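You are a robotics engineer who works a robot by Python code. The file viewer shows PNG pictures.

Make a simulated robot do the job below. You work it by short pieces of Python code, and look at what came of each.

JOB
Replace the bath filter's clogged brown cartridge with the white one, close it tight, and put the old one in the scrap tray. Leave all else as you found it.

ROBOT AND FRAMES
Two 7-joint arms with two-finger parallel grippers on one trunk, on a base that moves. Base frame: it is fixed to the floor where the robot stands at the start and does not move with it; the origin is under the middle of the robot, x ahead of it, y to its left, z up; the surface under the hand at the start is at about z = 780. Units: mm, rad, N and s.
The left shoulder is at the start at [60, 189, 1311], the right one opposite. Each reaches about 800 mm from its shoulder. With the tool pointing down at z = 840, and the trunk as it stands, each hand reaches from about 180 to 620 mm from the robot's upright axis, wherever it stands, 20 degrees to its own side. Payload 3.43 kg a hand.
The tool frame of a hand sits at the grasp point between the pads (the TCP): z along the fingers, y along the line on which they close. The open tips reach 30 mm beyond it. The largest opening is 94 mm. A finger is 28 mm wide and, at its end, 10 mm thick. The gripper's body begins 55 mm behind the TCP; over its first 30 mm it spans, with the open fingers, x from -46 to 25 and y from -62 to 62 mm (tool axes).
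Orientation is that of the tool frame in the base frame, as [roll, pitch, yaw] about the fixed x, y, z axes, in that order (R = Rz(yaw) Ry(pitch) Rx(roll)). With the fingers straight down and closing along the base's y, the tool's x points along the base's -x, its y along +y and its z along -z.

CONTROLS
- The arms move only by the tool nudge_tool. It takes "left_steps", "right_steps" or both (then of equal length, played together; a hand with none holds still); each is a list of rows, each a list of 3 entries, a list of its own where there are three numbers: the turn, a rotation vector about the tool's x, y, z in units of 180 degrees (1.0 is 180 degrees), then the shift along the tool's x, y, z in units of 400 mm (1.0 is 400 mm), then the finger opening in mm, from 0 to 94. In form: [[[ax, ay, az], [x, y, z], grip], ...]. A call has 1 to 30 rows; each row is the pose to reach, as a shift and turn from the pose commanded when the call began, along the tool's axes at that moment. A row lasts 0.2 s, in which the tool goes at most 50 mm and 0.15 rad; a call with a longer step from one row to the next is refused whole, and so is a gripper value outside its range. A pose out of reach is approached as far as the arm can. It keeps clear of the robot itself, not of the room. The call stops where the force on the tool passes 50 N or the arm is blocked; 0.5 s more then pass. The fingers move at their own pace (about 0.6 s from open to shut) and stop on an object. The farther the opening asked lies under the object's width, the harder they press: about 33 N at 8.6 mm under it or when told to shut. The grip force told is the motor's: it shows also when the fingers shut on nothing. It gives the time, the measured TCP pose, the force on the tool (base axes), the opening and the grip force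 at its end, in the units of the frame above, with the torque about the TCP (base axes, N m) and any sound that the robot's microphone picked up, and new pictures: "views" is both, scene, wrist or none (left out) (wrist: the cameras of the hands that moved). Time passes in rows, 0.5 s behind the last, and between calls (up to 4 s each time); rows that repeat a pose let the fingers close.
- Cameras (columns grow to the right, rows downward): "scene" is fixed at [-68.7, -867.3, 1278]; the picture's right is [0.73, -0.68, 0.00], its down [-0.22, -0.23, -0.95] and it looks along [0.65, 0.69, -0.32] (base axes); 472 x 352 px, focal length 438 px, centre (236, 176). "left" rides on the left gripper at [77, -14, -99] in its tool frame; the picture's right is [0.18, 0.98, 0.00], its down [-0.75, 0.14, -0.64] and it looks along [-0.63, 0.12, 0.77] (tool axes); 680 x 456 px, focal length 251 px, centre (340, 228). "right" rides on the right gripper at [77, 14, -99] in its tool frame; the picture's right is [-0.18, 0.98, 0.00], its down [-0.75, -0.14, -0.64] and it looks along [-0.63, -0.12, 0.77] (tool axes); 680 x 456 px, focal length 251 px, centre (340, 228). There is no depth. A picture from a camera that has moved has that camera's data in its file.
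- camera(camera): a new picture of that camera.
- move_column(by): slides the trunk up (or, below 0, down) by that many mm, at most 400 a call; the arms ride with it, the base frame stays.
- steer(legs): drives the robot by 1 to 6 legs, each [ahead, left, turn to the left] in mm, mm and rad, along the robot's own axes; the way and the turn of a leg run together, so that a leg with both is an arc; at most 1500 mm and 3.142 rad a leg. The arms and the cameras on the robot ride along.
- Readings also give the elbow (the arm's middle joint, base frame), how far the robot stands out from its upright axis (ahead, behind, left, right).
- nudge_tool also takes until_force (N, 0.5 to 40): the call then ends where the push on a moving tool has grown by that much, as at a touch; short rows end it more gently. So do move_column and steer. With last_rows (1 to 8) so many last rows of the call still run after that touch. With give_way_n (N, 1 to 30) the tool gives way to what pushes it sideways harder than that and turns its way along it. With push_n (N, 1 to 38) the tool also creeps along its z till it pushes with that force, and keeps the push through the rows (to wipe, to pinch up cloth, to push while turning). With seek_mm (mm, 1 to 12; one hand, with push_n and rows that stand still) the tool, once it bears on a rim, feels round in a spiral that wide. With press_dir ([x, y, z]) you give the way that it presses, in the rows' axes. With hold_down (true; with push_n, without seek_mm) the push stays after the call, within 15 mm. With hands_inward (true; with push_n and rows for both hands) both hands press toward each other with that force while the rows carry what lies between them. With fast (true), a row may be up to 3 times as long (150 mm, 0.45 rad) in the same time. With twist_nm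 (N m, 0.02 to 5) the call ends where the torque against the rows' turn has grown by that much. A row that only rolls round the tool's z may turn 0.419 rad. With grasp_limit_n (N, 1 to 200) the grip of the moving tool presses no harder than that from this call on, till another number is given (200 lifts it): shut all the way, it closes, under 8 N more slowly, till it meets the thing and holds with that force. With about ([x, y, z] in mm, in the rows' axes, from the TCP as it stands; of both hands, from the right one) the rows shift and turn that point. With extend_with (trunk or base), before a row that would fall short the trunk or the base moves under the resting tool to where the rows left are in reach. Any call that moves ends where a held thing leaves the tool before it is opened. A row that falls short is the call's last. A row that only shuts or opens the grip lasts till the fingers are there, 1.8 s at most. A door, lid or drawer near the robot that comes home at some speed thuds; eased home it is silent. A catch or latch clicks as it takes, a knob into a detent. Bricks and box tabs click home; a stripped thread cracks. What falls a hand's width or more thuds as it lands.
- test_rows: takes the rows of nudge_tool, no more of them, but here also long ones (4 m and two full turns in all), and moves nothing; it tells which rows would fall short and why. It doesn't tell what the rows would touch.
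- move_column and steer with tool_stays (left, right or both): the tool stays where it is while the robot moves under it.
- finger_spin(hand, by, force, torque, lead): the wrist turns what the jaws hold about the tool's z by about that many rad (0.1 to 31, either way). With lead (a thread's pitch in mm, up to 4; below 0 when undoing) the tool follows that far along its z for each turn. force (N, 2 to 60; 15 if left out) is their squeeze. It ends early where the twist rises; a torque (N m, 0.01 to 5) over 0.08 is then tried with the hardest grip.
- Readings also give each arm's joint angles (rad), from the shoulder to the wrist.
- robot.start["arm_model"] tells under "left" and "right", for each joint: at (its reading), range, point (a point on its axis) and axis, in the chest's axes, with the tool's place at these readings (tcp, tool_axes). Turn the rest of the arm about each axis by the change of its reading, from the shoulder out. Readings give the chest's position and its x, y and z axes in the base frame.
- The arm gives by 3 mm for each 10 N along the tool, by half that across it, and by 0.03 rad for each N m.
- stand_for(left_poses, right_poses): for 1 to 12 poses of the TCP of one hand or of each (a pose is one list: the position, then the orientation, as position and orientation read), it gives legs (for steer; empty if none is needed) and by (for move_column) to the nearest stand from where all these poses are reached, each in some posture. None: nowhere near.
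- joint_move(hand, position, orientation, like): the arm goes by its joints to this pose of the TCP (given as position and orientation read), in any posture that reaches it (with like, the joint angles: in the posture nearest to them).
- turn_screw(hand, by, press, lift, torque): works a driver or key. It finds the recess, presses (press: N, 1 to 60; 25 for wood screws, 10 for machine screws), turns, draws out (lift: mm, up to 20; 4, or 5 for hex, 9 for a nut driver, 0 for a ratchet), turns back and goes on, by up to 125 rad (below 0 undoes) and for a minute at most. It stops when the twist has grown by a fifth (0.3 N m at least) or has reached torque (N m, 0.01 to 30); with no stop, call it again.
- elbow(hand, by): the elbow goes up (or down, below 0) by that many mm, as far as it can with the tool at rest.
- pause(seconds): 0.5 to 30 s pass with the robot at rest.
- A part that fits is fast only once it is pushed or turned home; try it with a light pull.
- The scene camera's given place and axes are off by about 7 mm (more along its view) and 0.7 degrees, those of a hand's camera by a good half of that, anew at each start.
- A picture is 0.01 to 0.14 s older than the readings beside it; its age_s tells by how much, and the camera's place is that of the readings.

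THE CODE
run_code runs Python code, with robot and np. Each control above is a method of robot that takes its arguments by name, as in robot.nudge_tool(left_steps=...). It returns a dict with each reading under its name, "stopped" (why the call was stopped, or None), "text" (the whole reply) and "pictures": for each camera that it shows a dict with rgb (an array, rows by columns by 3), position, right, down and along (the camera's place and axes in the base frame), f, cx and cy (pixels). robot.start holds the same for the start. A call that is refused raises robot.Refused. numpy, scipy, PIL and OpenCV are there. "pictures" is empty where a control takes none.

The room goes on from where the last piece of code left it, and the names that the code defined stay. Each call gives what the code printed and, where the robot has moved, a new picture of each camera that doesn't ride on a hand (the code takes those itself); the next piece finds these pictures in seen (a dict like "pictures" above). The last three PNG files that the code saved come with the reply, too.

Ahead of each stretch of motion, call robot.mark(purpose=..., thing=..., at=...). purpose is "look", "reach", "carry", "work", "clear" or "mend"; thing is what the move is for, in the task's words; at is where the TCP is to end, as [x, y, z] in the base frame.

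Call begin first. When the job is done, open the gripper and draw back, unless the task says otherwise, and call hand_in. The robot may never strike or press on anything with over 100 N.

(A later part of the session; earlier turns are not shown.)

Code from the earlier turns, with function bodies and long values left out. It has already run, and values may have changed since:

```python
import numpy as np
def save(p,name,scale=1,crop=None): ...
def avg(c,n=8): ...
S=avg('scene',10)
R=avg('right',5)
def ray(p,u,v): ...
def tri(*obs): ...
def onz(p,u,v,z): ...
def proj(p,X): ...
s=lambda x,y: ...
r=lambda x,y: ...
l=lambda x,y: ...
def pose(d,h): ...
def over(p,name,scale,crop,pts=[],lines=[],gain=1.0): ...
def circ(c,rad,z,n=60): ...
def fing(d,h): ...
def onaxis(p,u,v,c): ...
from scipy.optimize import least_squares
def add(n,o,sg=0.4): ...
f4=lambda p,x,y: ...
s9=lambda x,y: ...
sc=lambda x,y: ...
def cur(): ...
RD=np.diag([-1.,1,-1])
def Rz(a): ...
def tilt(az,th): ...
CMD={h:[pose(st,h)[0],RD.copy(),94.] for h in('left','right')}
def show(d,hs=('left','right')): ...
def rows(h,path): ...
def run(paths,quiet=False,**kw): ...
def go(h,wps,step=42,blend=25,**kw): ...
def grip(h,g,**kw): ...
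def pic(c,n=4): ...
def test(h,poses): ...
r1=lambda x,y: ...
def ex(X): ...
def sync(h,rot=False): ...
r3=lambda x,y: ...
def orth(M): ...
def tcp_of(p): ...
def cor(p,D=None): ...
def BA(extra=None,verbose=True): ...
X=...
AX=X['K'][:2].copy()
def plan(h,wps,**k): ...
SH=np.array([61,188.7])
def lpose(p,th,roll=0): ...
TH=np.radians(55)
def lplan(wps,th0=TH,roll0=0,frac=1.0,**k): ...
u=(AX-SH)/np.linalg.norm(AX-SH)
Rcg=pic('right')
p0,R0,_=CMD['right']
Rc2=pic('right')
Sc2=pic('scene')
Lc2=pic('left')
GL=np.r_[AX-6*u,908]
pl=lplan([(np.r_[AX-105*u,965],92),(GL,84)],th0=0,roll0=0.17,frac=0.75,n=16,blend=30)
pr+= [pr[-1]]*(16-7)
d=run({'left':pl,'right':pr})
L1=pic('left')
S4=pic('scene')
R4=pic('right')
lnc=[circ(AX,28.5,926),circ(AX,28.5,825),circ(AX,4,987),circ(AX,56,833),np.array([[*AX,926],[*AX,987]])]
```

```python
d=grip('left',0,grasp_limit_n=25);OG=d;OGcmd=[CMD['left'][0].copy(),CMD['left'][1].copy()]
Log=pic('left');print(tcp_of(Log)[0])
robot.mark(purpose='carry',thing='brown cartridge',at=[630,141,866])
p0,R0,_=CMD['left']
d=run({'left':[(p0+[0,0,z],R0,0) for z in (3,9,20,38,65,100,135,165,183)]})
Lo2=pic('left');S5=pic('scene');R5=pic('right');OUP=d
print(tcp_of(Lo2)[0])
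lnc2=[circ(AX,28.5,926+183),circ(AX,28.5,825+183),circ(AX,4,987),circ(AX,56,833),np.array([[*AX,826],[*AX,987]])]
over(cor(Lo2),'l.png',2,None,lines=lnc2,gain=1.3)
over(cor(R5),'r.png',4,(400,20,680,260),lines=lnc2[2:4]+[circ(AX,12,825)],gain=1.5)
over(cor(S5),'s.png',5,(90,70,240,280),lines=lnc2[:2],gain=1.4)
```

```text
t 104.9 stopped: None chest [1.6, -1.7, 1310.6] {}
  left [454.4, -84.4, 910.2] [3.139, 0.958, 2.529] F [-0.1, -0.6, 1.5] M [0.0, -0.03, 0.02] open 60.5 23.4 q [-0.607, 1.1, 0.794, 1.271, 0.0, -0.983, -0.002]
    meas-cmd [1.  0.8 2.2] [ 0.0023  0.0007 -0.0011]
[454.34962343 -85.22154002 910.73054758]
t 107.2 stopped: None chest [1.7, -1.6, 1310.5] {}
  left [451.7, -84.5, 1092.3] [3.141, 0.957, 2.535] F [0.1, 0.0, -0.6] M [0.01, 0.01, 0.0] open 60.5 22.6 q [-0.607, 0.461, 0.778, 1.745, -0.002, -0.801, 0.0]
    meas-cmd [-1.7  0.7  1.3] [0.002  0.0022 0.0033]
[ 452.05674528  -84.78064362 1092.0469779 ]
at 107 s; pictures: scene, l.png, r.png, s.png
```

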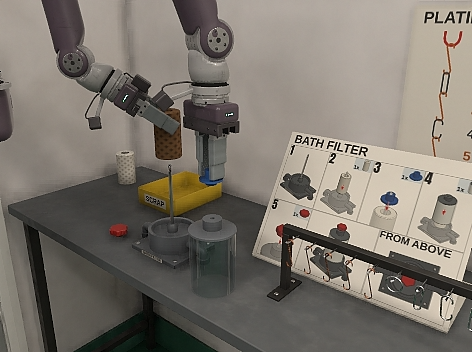

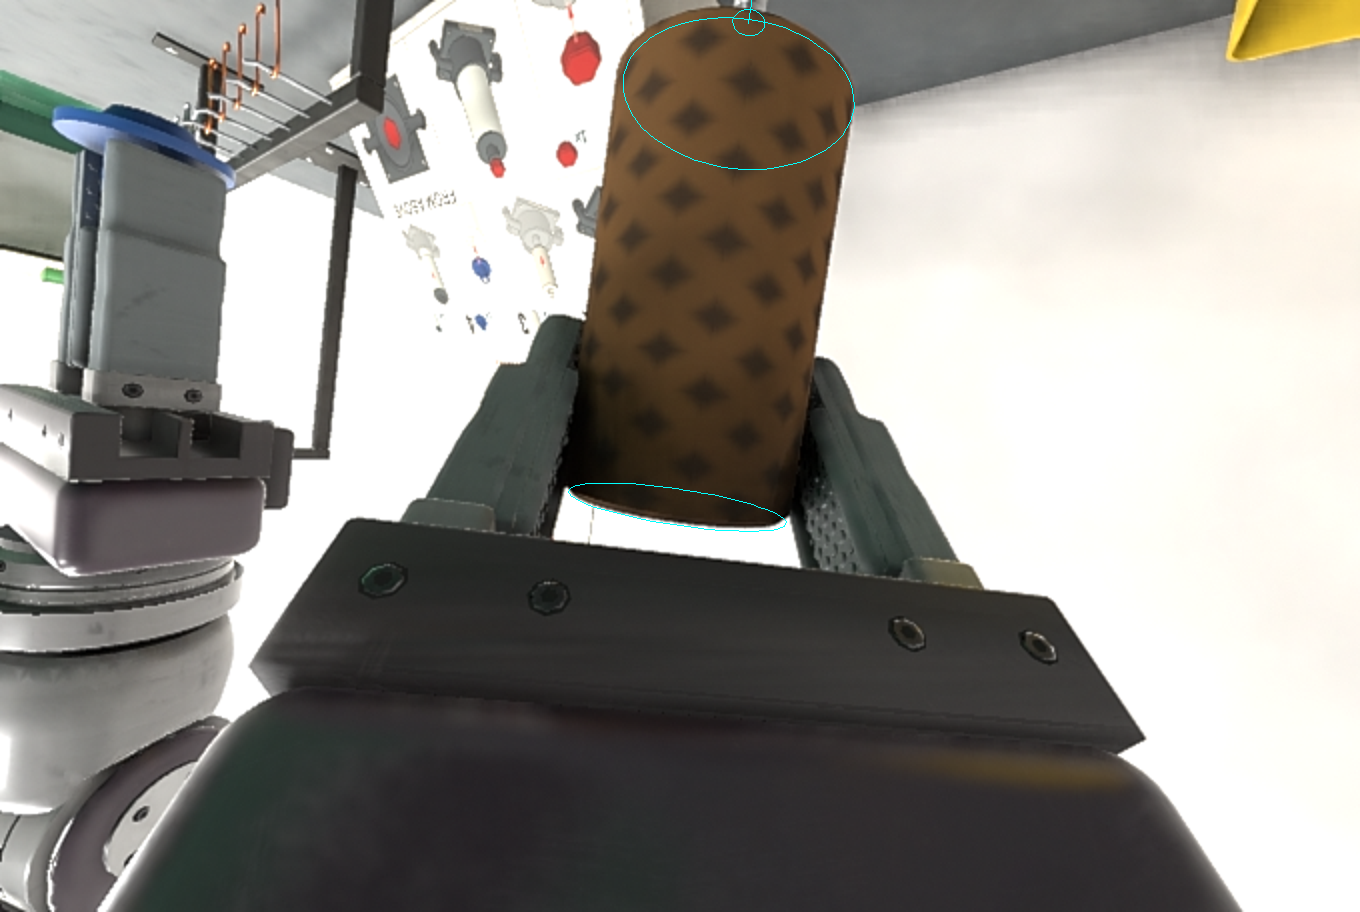

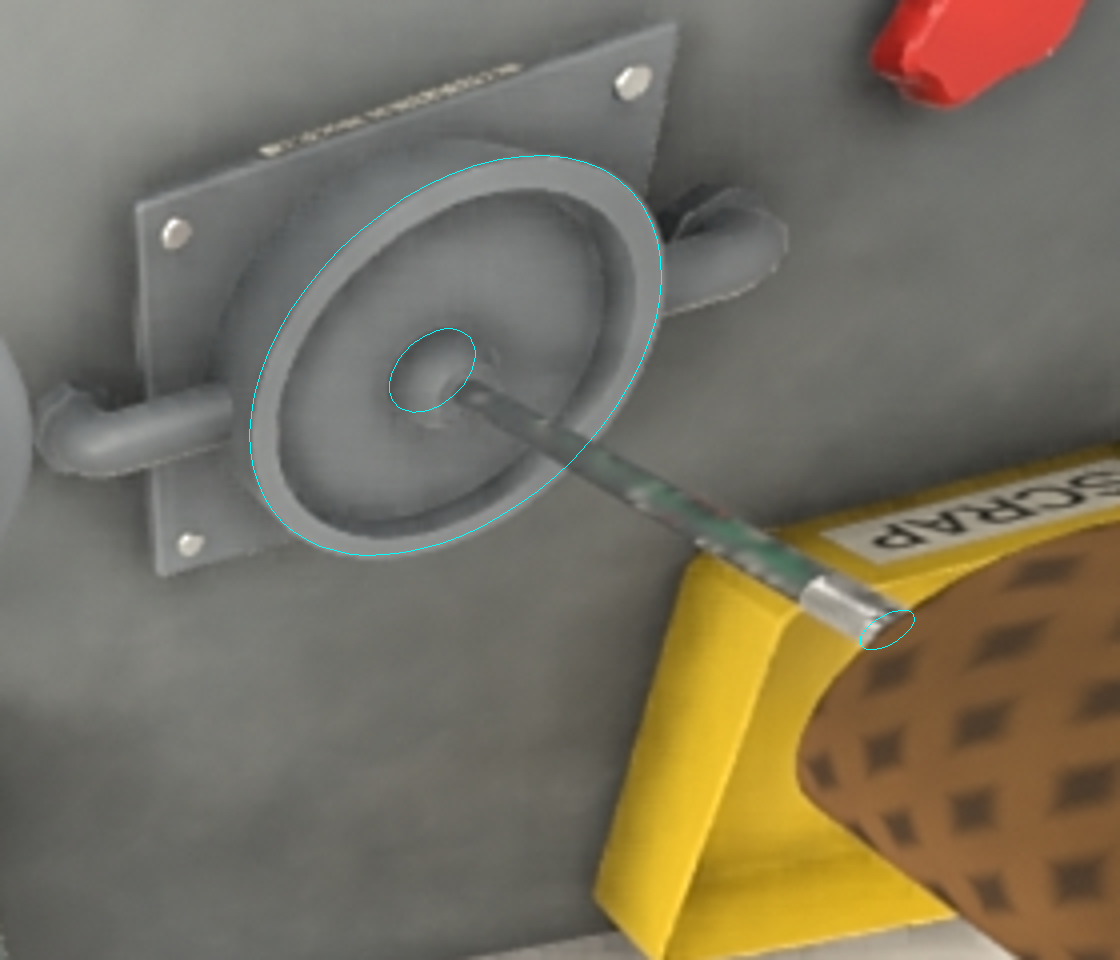

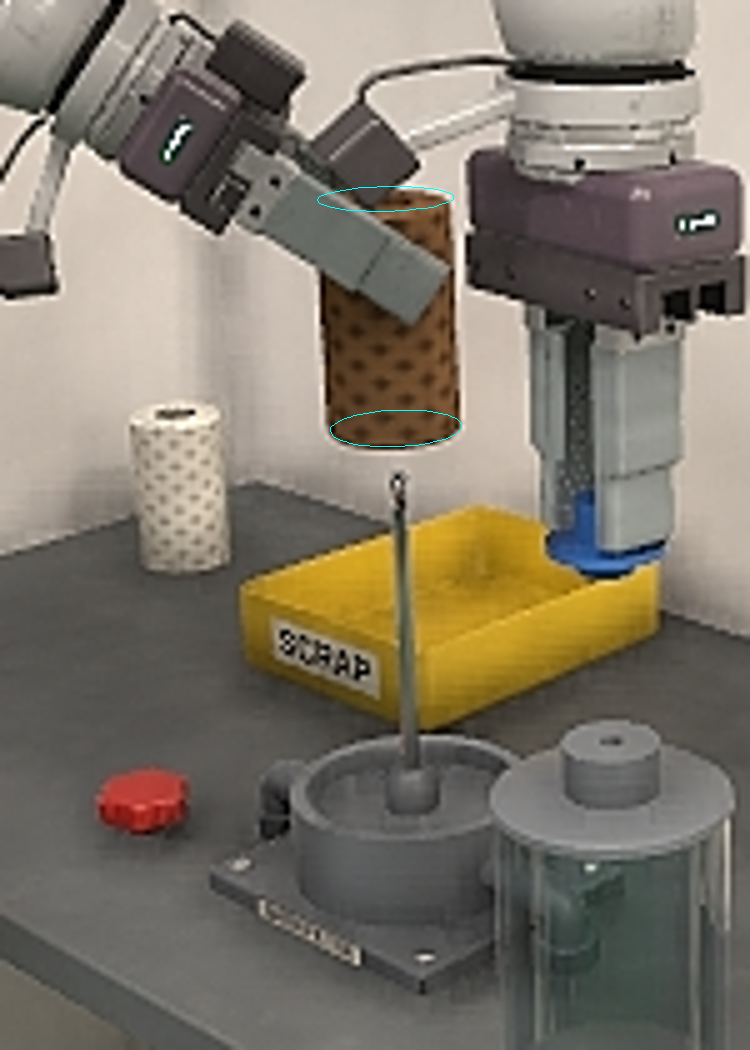

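```python
d=run({'left':lplan([([550,50,1075],0),([628,141,1000],0),([628,141,879],0)],blend=50)})
p0,R0,_=CMD['left']
d=go('left',[[628,141,860]],step=2.5,until_force=3)
Lo3=pic('left');S6=pic('scene');R6=pic('right')
over(cor(Lo3),'l.png',2,None,lines=[circ(X['W'],30,882),circ(X['W'],30,780)],gain=1.2)
over(cor(R6),'r.png',4,(450,100,680,330),gain=1.5)
over(cor(S6),'s.png',5,(70,100,240,250),gain=1.4)
```

```text
t 110.6 stopped: None chest [3.0, -0.6, 1311.2] {}
  left [627.4, 140.3, 879.0] [3.139, 0.958, 3.057] F [-0.8, -0.5, 0.1] M [0.0, 0.0, 0.03] open 60.5 22.8 q [-0.084, 1.395, 0.555, 0.911, 0.002, -0.679, -0.002]
    meas-cmd [-0.6 -0.7  0. ] [0.0016 0.0018 0.0015]
t 112.6 stopped: stopped in row 7 (left hand): the force on the tool changed by as much as was asked; the commanded pose now lies on the row's line, as far along as the tool got chest [3.0, -0.6, 1311.2] {}
  left [628.8, 138.7, 870.3] [3.138, 0.958, 3.055] F [1.2, 0.4, -0.3] M [0.03, -0.05, -0.02] open 60.5 22.6 q [-0.087, 1.436, 0.539, 0.878, 0.007, -0.674, -0.003]
    meas-cmd [ 0.8 -2.3 10.3] [0.0022 0.0017 0.0003]
at 113 s; pictures: scene, l.png, r.png, s.png
```

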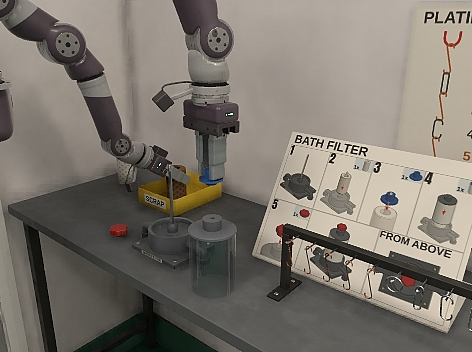

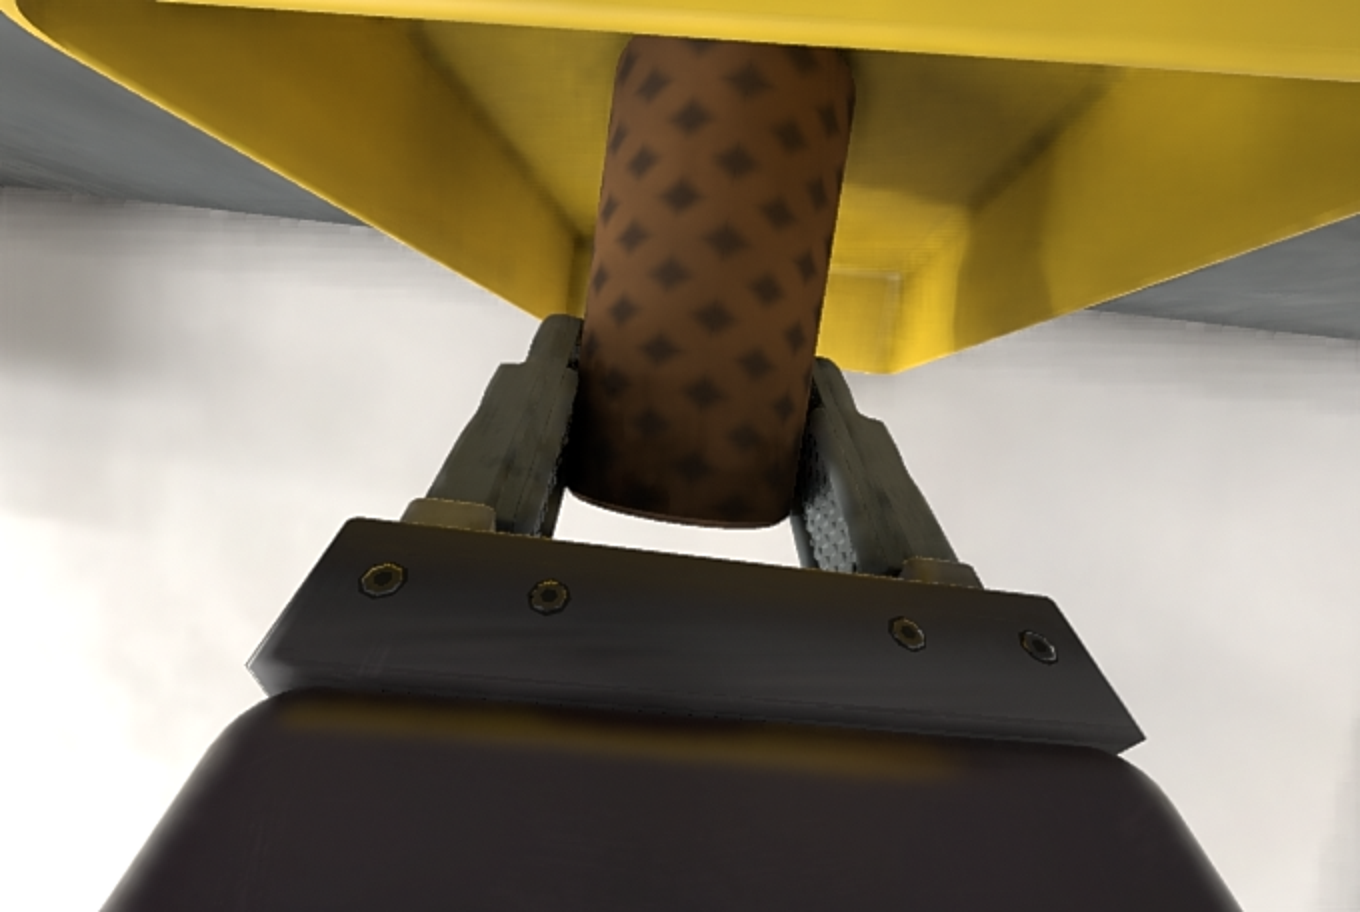

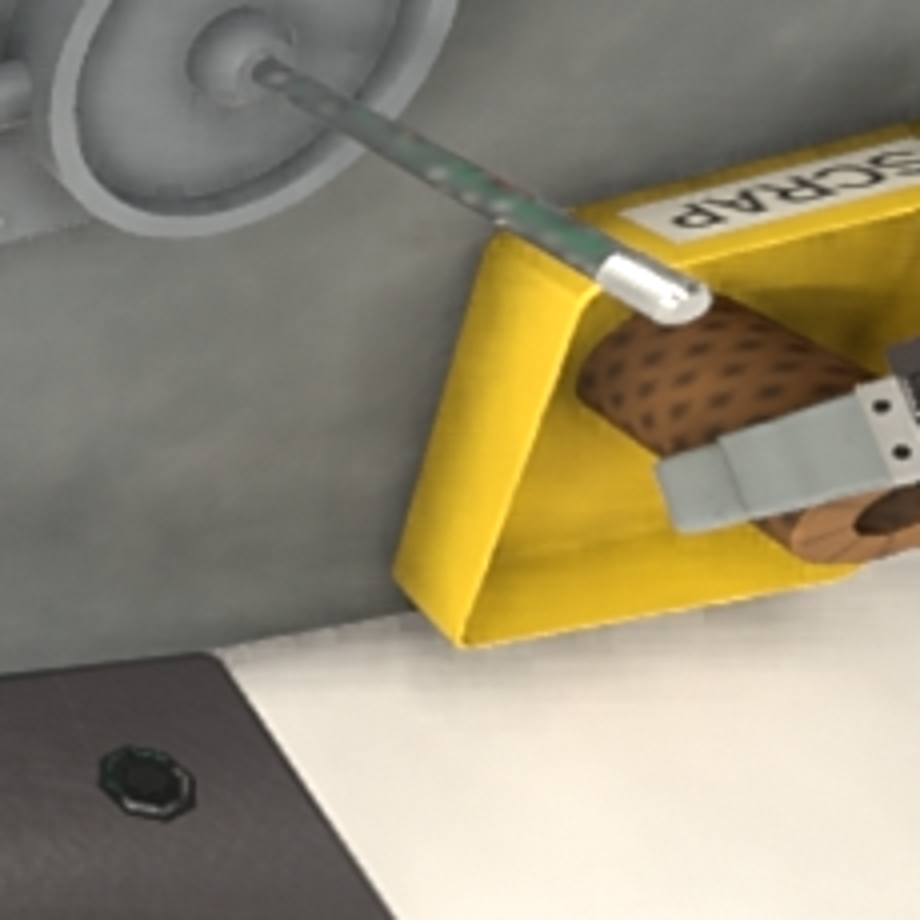

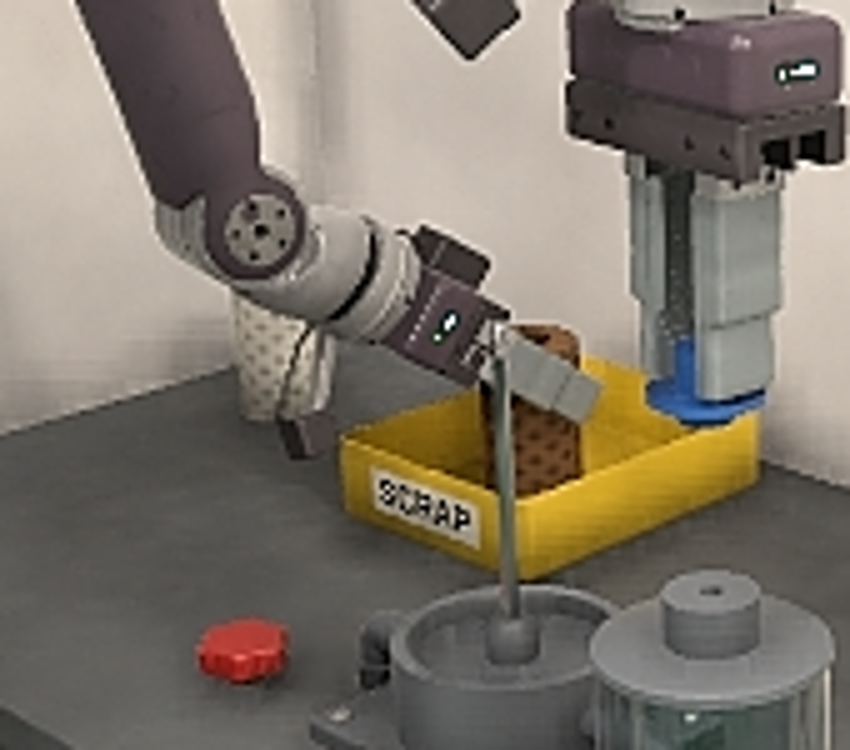

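```python
CMD['left'][0]=np.array([628.2,140.3,870.2])
W=X['W'][:2];uw=(W-SH)/np.linalg.norm(W-SH)
robot.mark(purpose='clear',thing='brown cartridge',at=[575,146,935])
p0,R0,_=CMD['left']
d=run({'left':[(p0-[0,0,.5],R0,68),(p0-[0,0,.5],R0,86)]},quiet=True)
robot.mark(purpose='reach',thing='white cartridge',at=[*(W-6*uw),866])
d=run({'left':lplan([([570,146,940],92),([525,290,940],94),(np.r_[W-95*uw,920],94),(np.r_[W-55*uw,895],94)],blend=30,step=38)})
Lw=pic('left');S7=pic('scene')
lw=[circ(W,30,882),circ(W,30,780)]
over(cor(Lw),'l.png',3,(170,0,530,300),lines=lw,gain=1.0)
over(cor(S7),'s.png',5,(40,100,240,250),gain=1.4)
```

```text
t 116.2 stopped: None chest [3.0, 0.8, 1310.6] {}
  left [556.5, 371.0, 894.6] [-3.137, 0.956, -2.793] F [-0.6, -0.1, 0.1] M [0.0, 0.0, 0.03] open 92.3 0.1 q [0.36, 1.227, 0.702, 1.07, -0.019, -0.815, 0.007]
    meas-cmd [-1.4  1.5 -0.4] [-0.0038  0.0028 -0.0042]
at 116 s; pictures: scene, l.png, s.png
```

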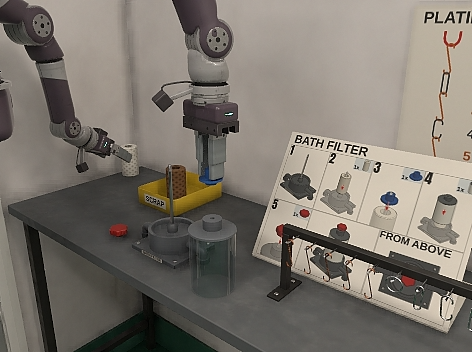

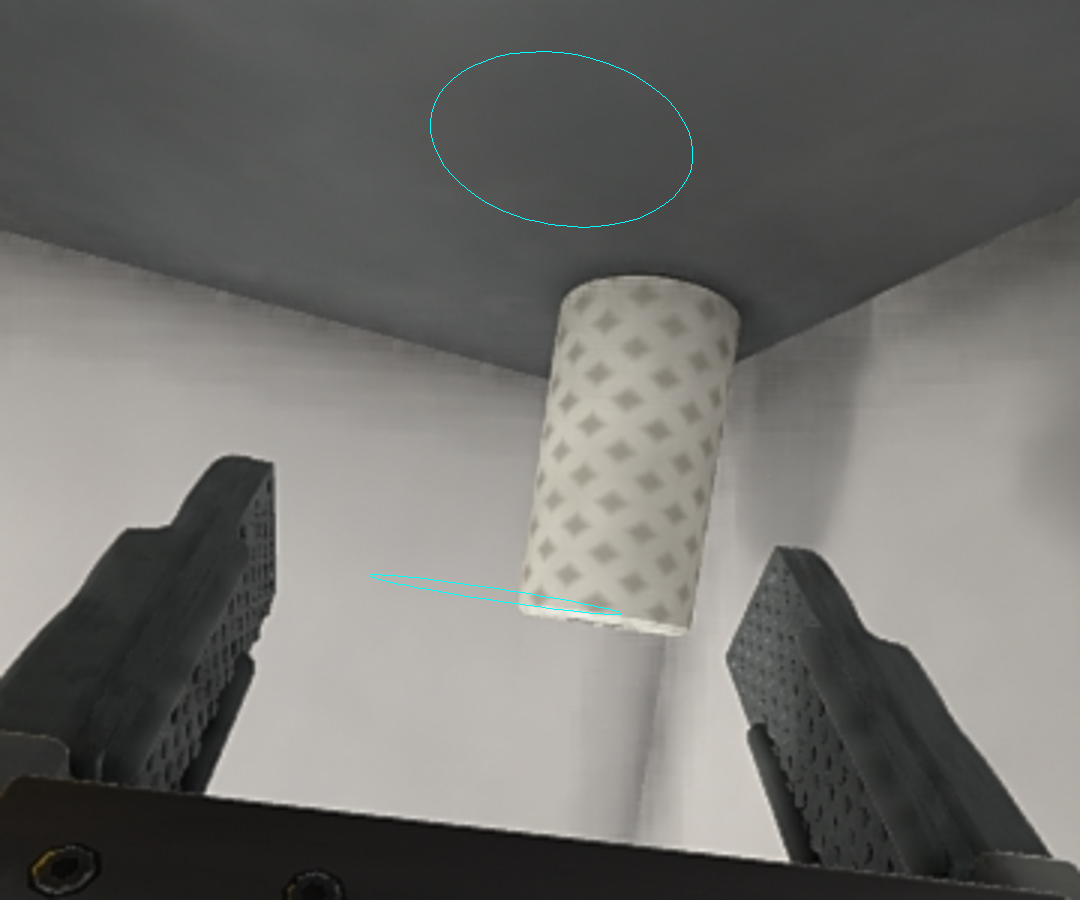

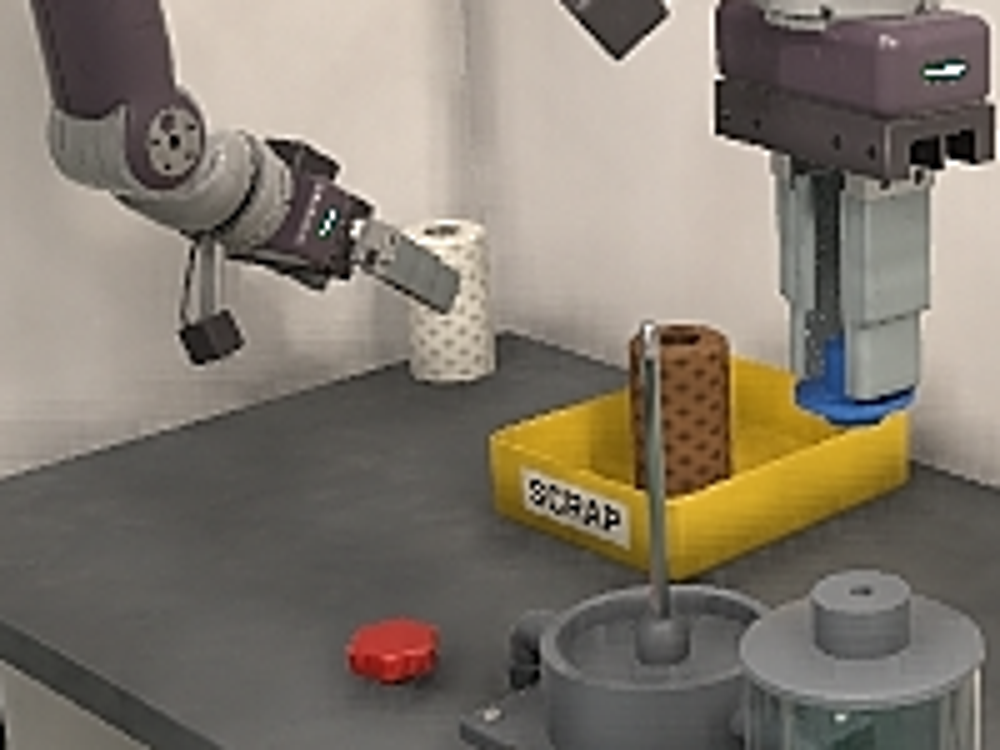

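```python
print(d['text'])
Lw=pic('left');S7=pic('scene');R7=pic('right')
over(cor(Lw),'l.png',6,(320,70,450,230),gain=1.1)
over(cor(S7),'s.png',10,(90,125,170,195),gain=1.4)
over(cor(R7),'r.png',2,None,gain=1.4)
```

```text
time: 116.2
left_position: [556.5, 371.0, 894.6]
left_orientation: [-3.137, 0.956, -2.793]
left_ft_force: [-0.6, -0.1, 0.1]
left_moment: [0.0, 0.0, 0.03]
left_opening: 92.3
left_grasp_force: 0.1
left_joint angles: [0.36, 1.227, 0.702, 1.07, -0.019, -0.815, 0.007]
left_elbow: [324.2, 288.2, 1273.9]
right_position: [409.7, -289.5, 1053.9]
right_orientation: [-3.14, 0.001, 3.139]
right_ft_force: [-0.1, 0.1, -0.2]
right_moment: [0.04, 0.04, 0.01]
right_opening: 20.8
right_grasp_force: 32.9
right_joint angles: [0.283, 0.442, 0.649, 1.656, 0.0, 0.389, -0.279]
right_elbow: [275.1, -248.5, 1498.4]
left joints allow a turn about the tool's z of: [2.967, -2.967]
trunk travel left (down, up): [-883.0, 107.0]
robot x, y, heading: [-1.4, 1.2, -0.0]
stands out: [605.0, 230.0, 436.0, 338.0]
chest position: [3.0, 0.8, 1310.6]
chest axes: [[1.0, 0.0001, -0.002], [-0.0001, 1.0, -0.0001], [0.002, 0.0001, 1.0]]
at 116 s; pictures: l.png, s.png, r.png
```

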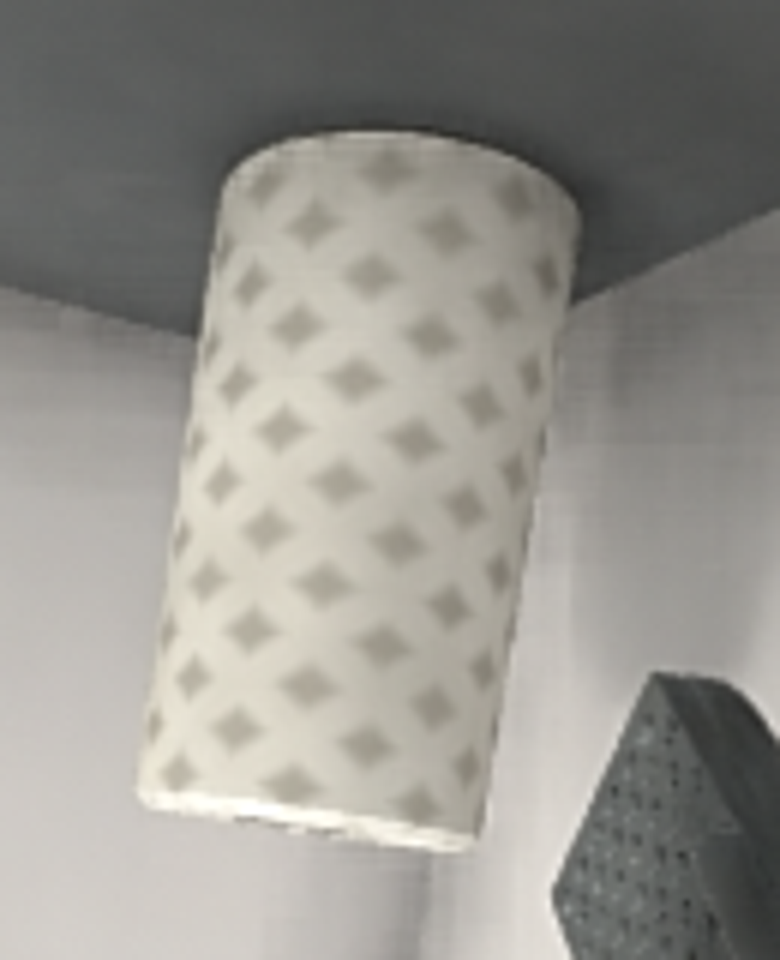

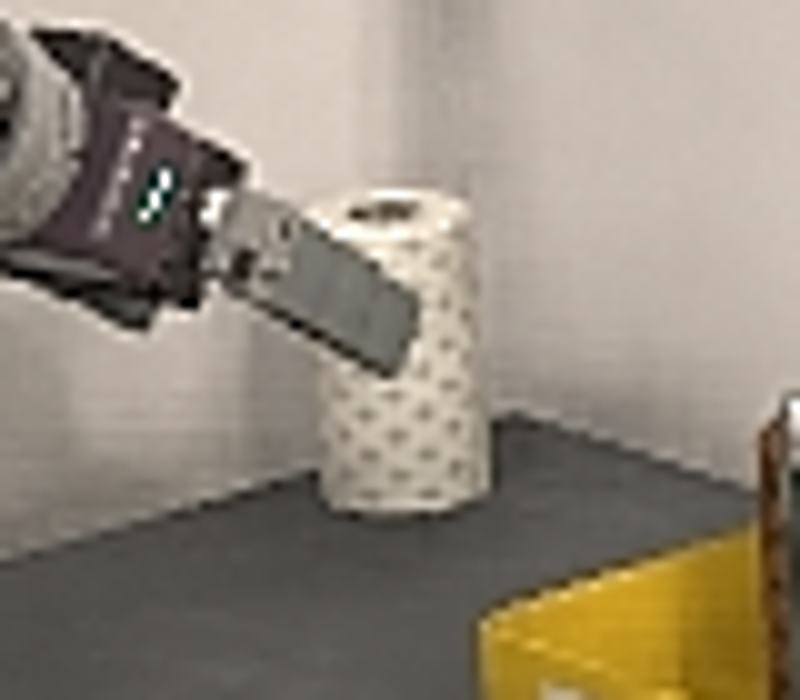

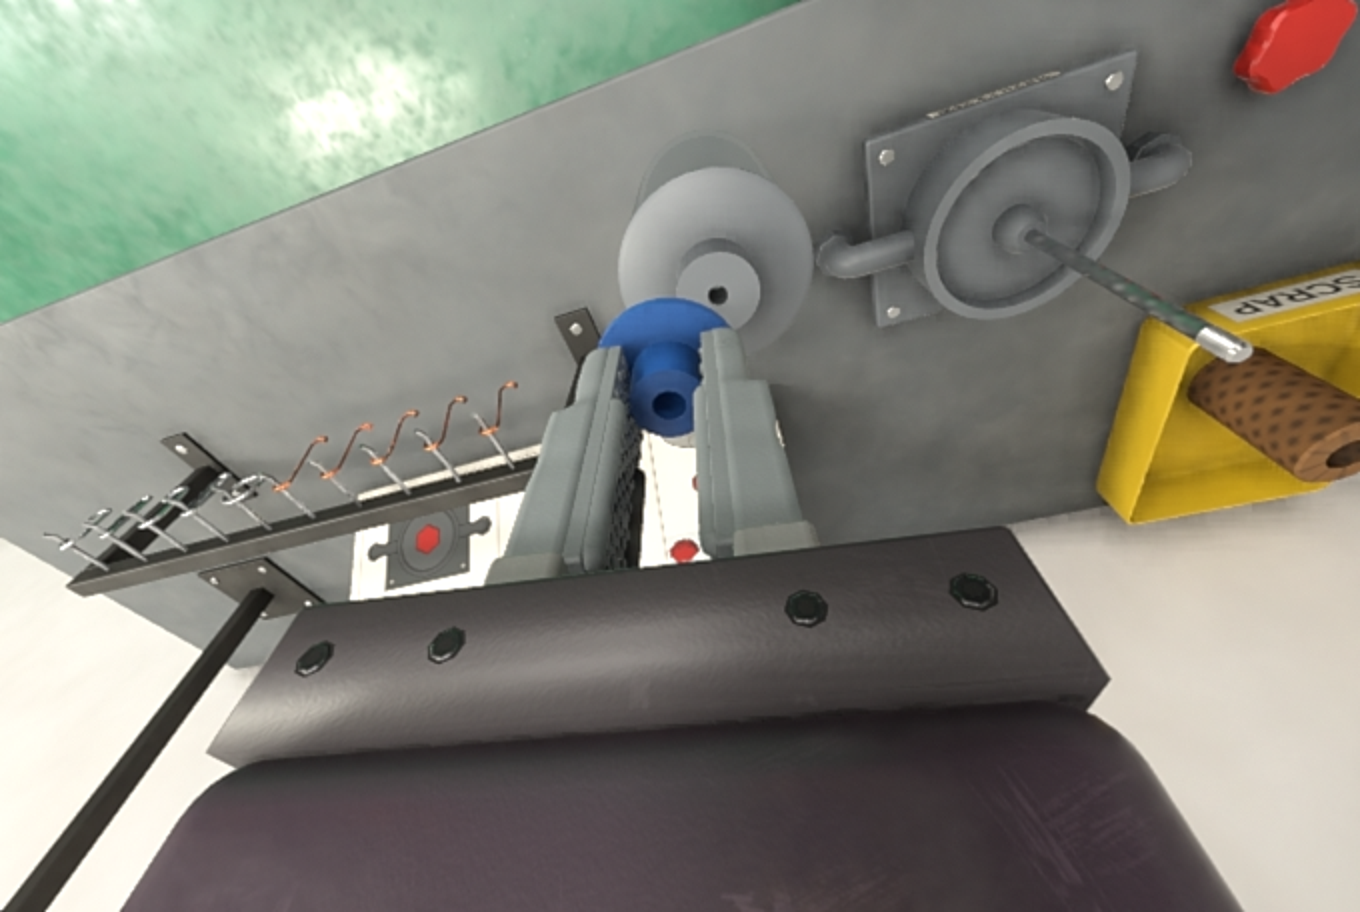

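```python
from scipy.spatial import ConvexHull
def sil(c,pts3,px):
    h=ConvexHull(proj(c,pts3));return (np.array(px)@h.equations[:,:2].T+h.equations[:,2]).max(1)
pxL=np.array([(217,205),(195,370),(170,570),(140,780),(580,230),(555,380),(520,600),(483,825),(260,153),(370,130),(480,148),(550,183),(310,832)])/6+[320,70]
pxS=np.array([(320,480),(491,470),(405,517),(474,230),(385,188)])/10+[90,125]
cL,cS=cor(Lw),cor(S7)
def f(x):
    P3=np.r_[circ(x[:2],x[2],x[3]),circ(x[:2],x[2],x[4])];return np.r_[sil(cL,P3,pxL),sil(cS,P3,pxS),(x[2]-30)/1,(x[3]-780)/1]
so=least_squares(f,[670,430,30,780,882]);print(so.x.round(1),so.fun.round(1))
W2=so.x[:2]
for q in [(1080,200),(875,297),(738,362),(545,378),(0,232)]: print(onz(cL,170+q[0]/3,q[1]/3,780).round())
for q in [(0,480),(410,352),(510,332)]: print('S',onz(cS,40+q[0]/5,100+q[1]/5,780).round())
# wall corner line
for p,u_,v_ in [(cL,170+655/3,660/3),(cL,170+640/3,820/3),(cS,90+43,125+10),(cS,90+41,125+2)]:
    o,dd=ray(p,u_,v_);print(o[:2].round(),(dd[:2]/np.linalg.norm(dd[:2])).round(4))
uw=(W2-SH)/np.linalg.norm(W2-SH);print(uw,np.linalg.norm(W2-SH))
gw=np.r_[W2-6*uw,866]
test('left',[(gw,lpose(gw,TH))])
over(cL,'l.png',2,None,lines=[circ(W2,30,780),circ(W2,30,882)])
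```

```text
[663.5 453.5  29.4 780.8 882.4] [ 0.8  0.4 -0.4 -0.6 -0.1 -0.1  0.1  0.1  0.   0.3 -0.3 -0.7 -0.1  0.8
 -0.9 -0.2 -1.   0.3 -0.6  0.8]
[550. 485. 780.]
[606. 491. 780.]
[670. 498. 780.]
[744. 457. 780.]
[771. 256. 780.]
S [350. 459. 780.]
S [661. 516. 780.]
S [739. 509. 780.]
[445. 314.] [0.8001 0.5999]
[445. 314.] [0.7916 0.611 ]
[ -64. -860.] [0.4926 0.8703]
[ -64. -860.] [0.4899 0.8718]
[0.91548645 0.4023488 ] 658.1067047123097
every row is in reach
at 116 s; pictures: scene, l.png
```

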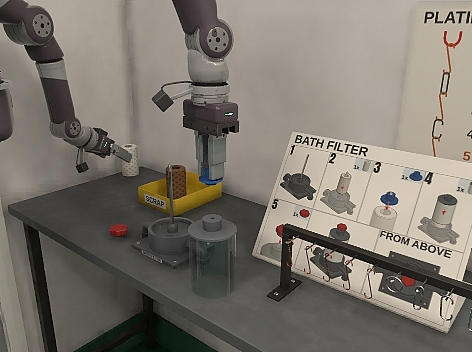

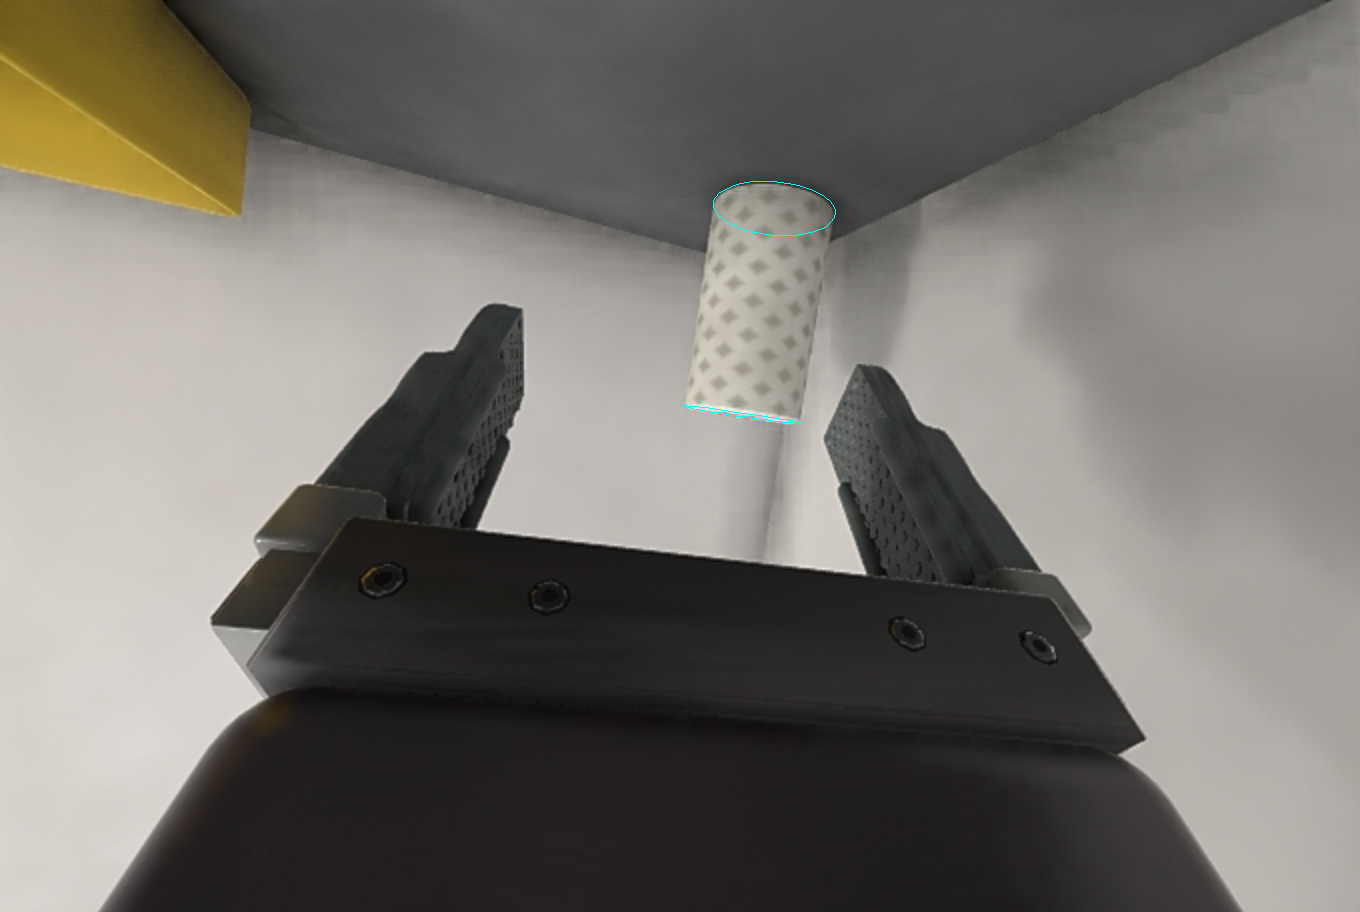

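```python
def enh(p,name,scale,crop,lines=[]):
    q=dict(cor(p));a=np.asarray(p['rgb']).mean(2);sub=a[crop[1]:crop[3],crop[0]:crop[2]];lo,hi=np.percentile(sub,[2,98])
    q['rgb']=np.repeat(((a-lo)/(hi-lo)*255)[...,None],3,2);over(q,name,scale,crop,lines=lines)
vl=[np.array([[x,y,z] for z in np.linspace(0,1100,12)]) for x,y in [(738,507),(770,552),(800,600)]]
enh(R,'r.png',7,(570,130,680,270),vl)
over(cor(S),'s.png',4,(60,90,220,352),lines=vl,gain=1.7)
enh(Lw,'l.png',5,(310,60,480,290),vl)
```

```text
at 116 s; pictures: r.png, s.png, l.png
```

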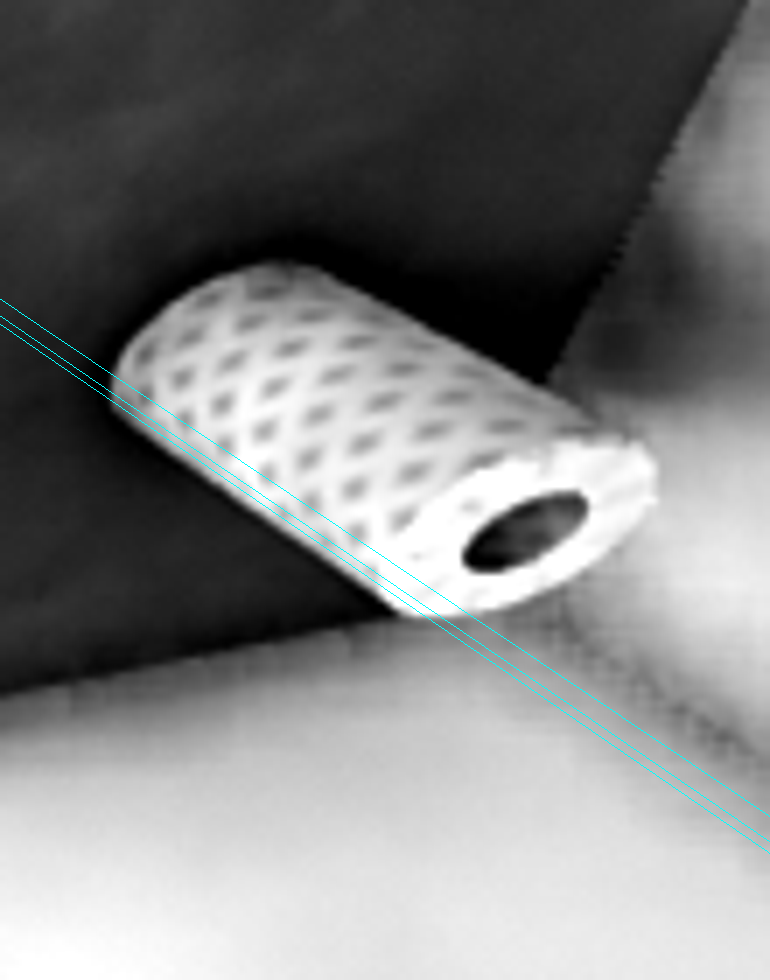

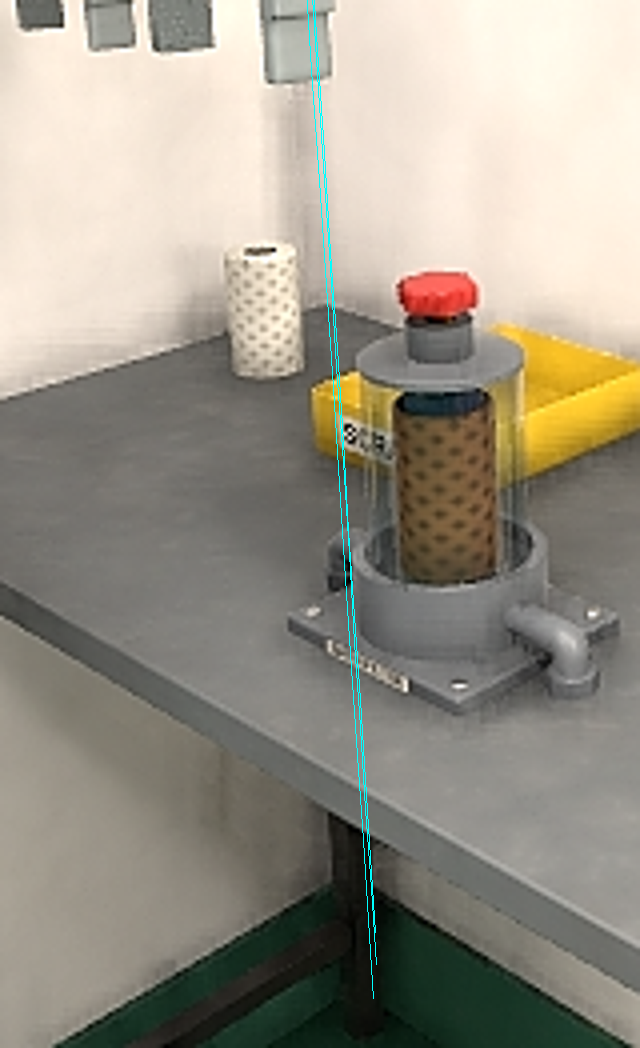

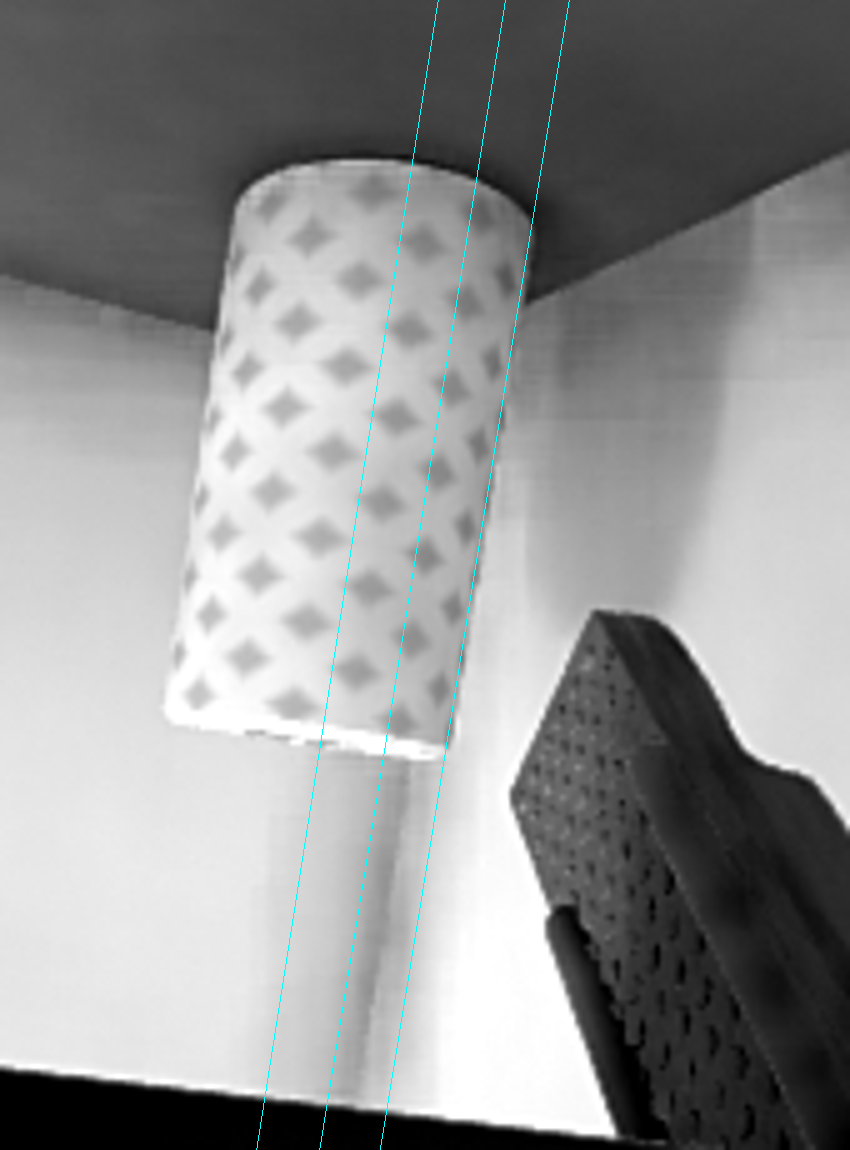

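```python
def xy_tri(obs):
    A=[];b=[]
    for p,u_,v_ in obs:
        o,dd=ray(p,u_,v_);n=np.array([-dd[1],dd[0]]);n/=np.linalg.norm(n);A.append(n);b.append(n@o[:2])
    x=np.linalg.lstsq(np.array(A),np.array(b),rcond=None)[0];return x.round(),(np.array(A)@x-b).round(1)
oR=[(cor(R),570+600/7,130+640/7),(cor(R),570+750/7,130+755/7)];oL=[(cL,310+408/5,60+780/5),(cL,310+360/5,60+1090/5)];oS=[(cS,60+298/4,90+110/4),(cS,60+308/4,90+230/4)]
print(xy_tri(oR+oL),xy_tri(oS+oL),xy_tri(oR+oL+oS))
q=dict(cor(S));a=np.asarray(S['rgb']);q['rgb']=np.clip(a/70,0,1)**0.8*255
e=np.array([np.cos(0.121),np.sin(0.121)]);nn=np.array([-e[1],e[0]])
fl=[np.array([np.r_[np.array([738,507])+k*nn+t*e,z] for t in(-500,0)]) for k in(0,50) for z in (0,)]
over(q,'s.png',10,(60,290,200,352),lines=fl)
```

```text
(array([737., 538.]), array([-1.9,  2. ,  0.3, -0.4])) (array([742., 542.]), array([-0.7,  0.7,  0.3, -0.3])) (array([741., 542.]), array([-3.1,  0.9,  0.7, -0. ,  0.1,  1.5]))
at 116 s; pictures: s.png
```

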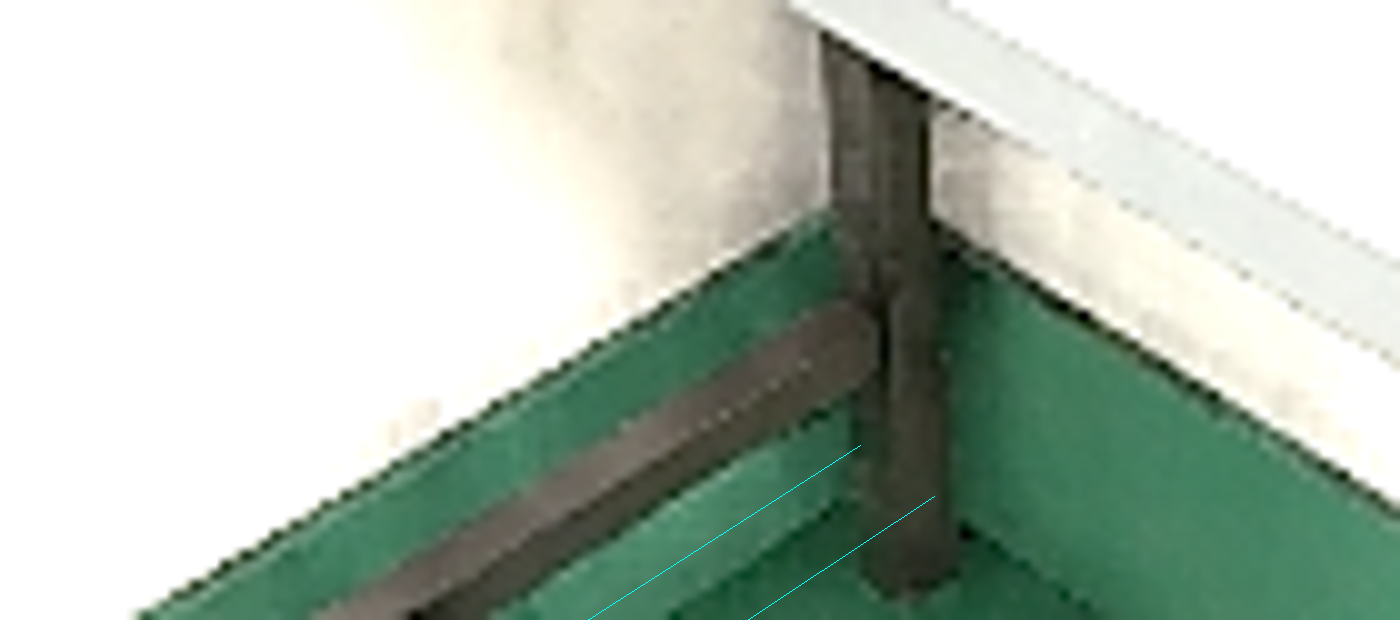

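```python
gw=np.r_[W2-6*uw,866]
CMD['left'][0]=CMD['left'][0]+0.7*(tcp_of(Lw)[0]-CMD['left'][0])
robot.mark(purpose='reach',thing='white cartridge',at=gw.tolist())
d=run({'left':lplan([(np.r_[W2-70*uw,883],82),(gw,79)],blend=30,step=28)})
Lw2=pic('left');print(tcp_of(Lw2)[0],gw)
over(cor(Lw2),'l.png',3,(170,0,530,300),lines=[circ(W2,30,780),circ(W2,30,882)],gain=1.0)
```

```text
t 118.0 stopped: None chest [3.1, 1.0, 1310.6] {}
  left [659.5, 451.2, 863.9] [-3.14, 0.953, -2.72] F [-0.1, -0.3, -0.9] M [0.02, 0.02, 0.01] open 78.9 0.0 q [0.412, 1.869, 0.127, 0.436, 0.019, -0.25, -0.012]
    meas-cmd [ 1.5  0.1 -2.1] [-0.0037  0.006   0.0062]
[659.11215713 450.45798747 863.97474716] [657.99485184 451.07435318 866.        ]
at 118 s; pictures: scene, l.png
```

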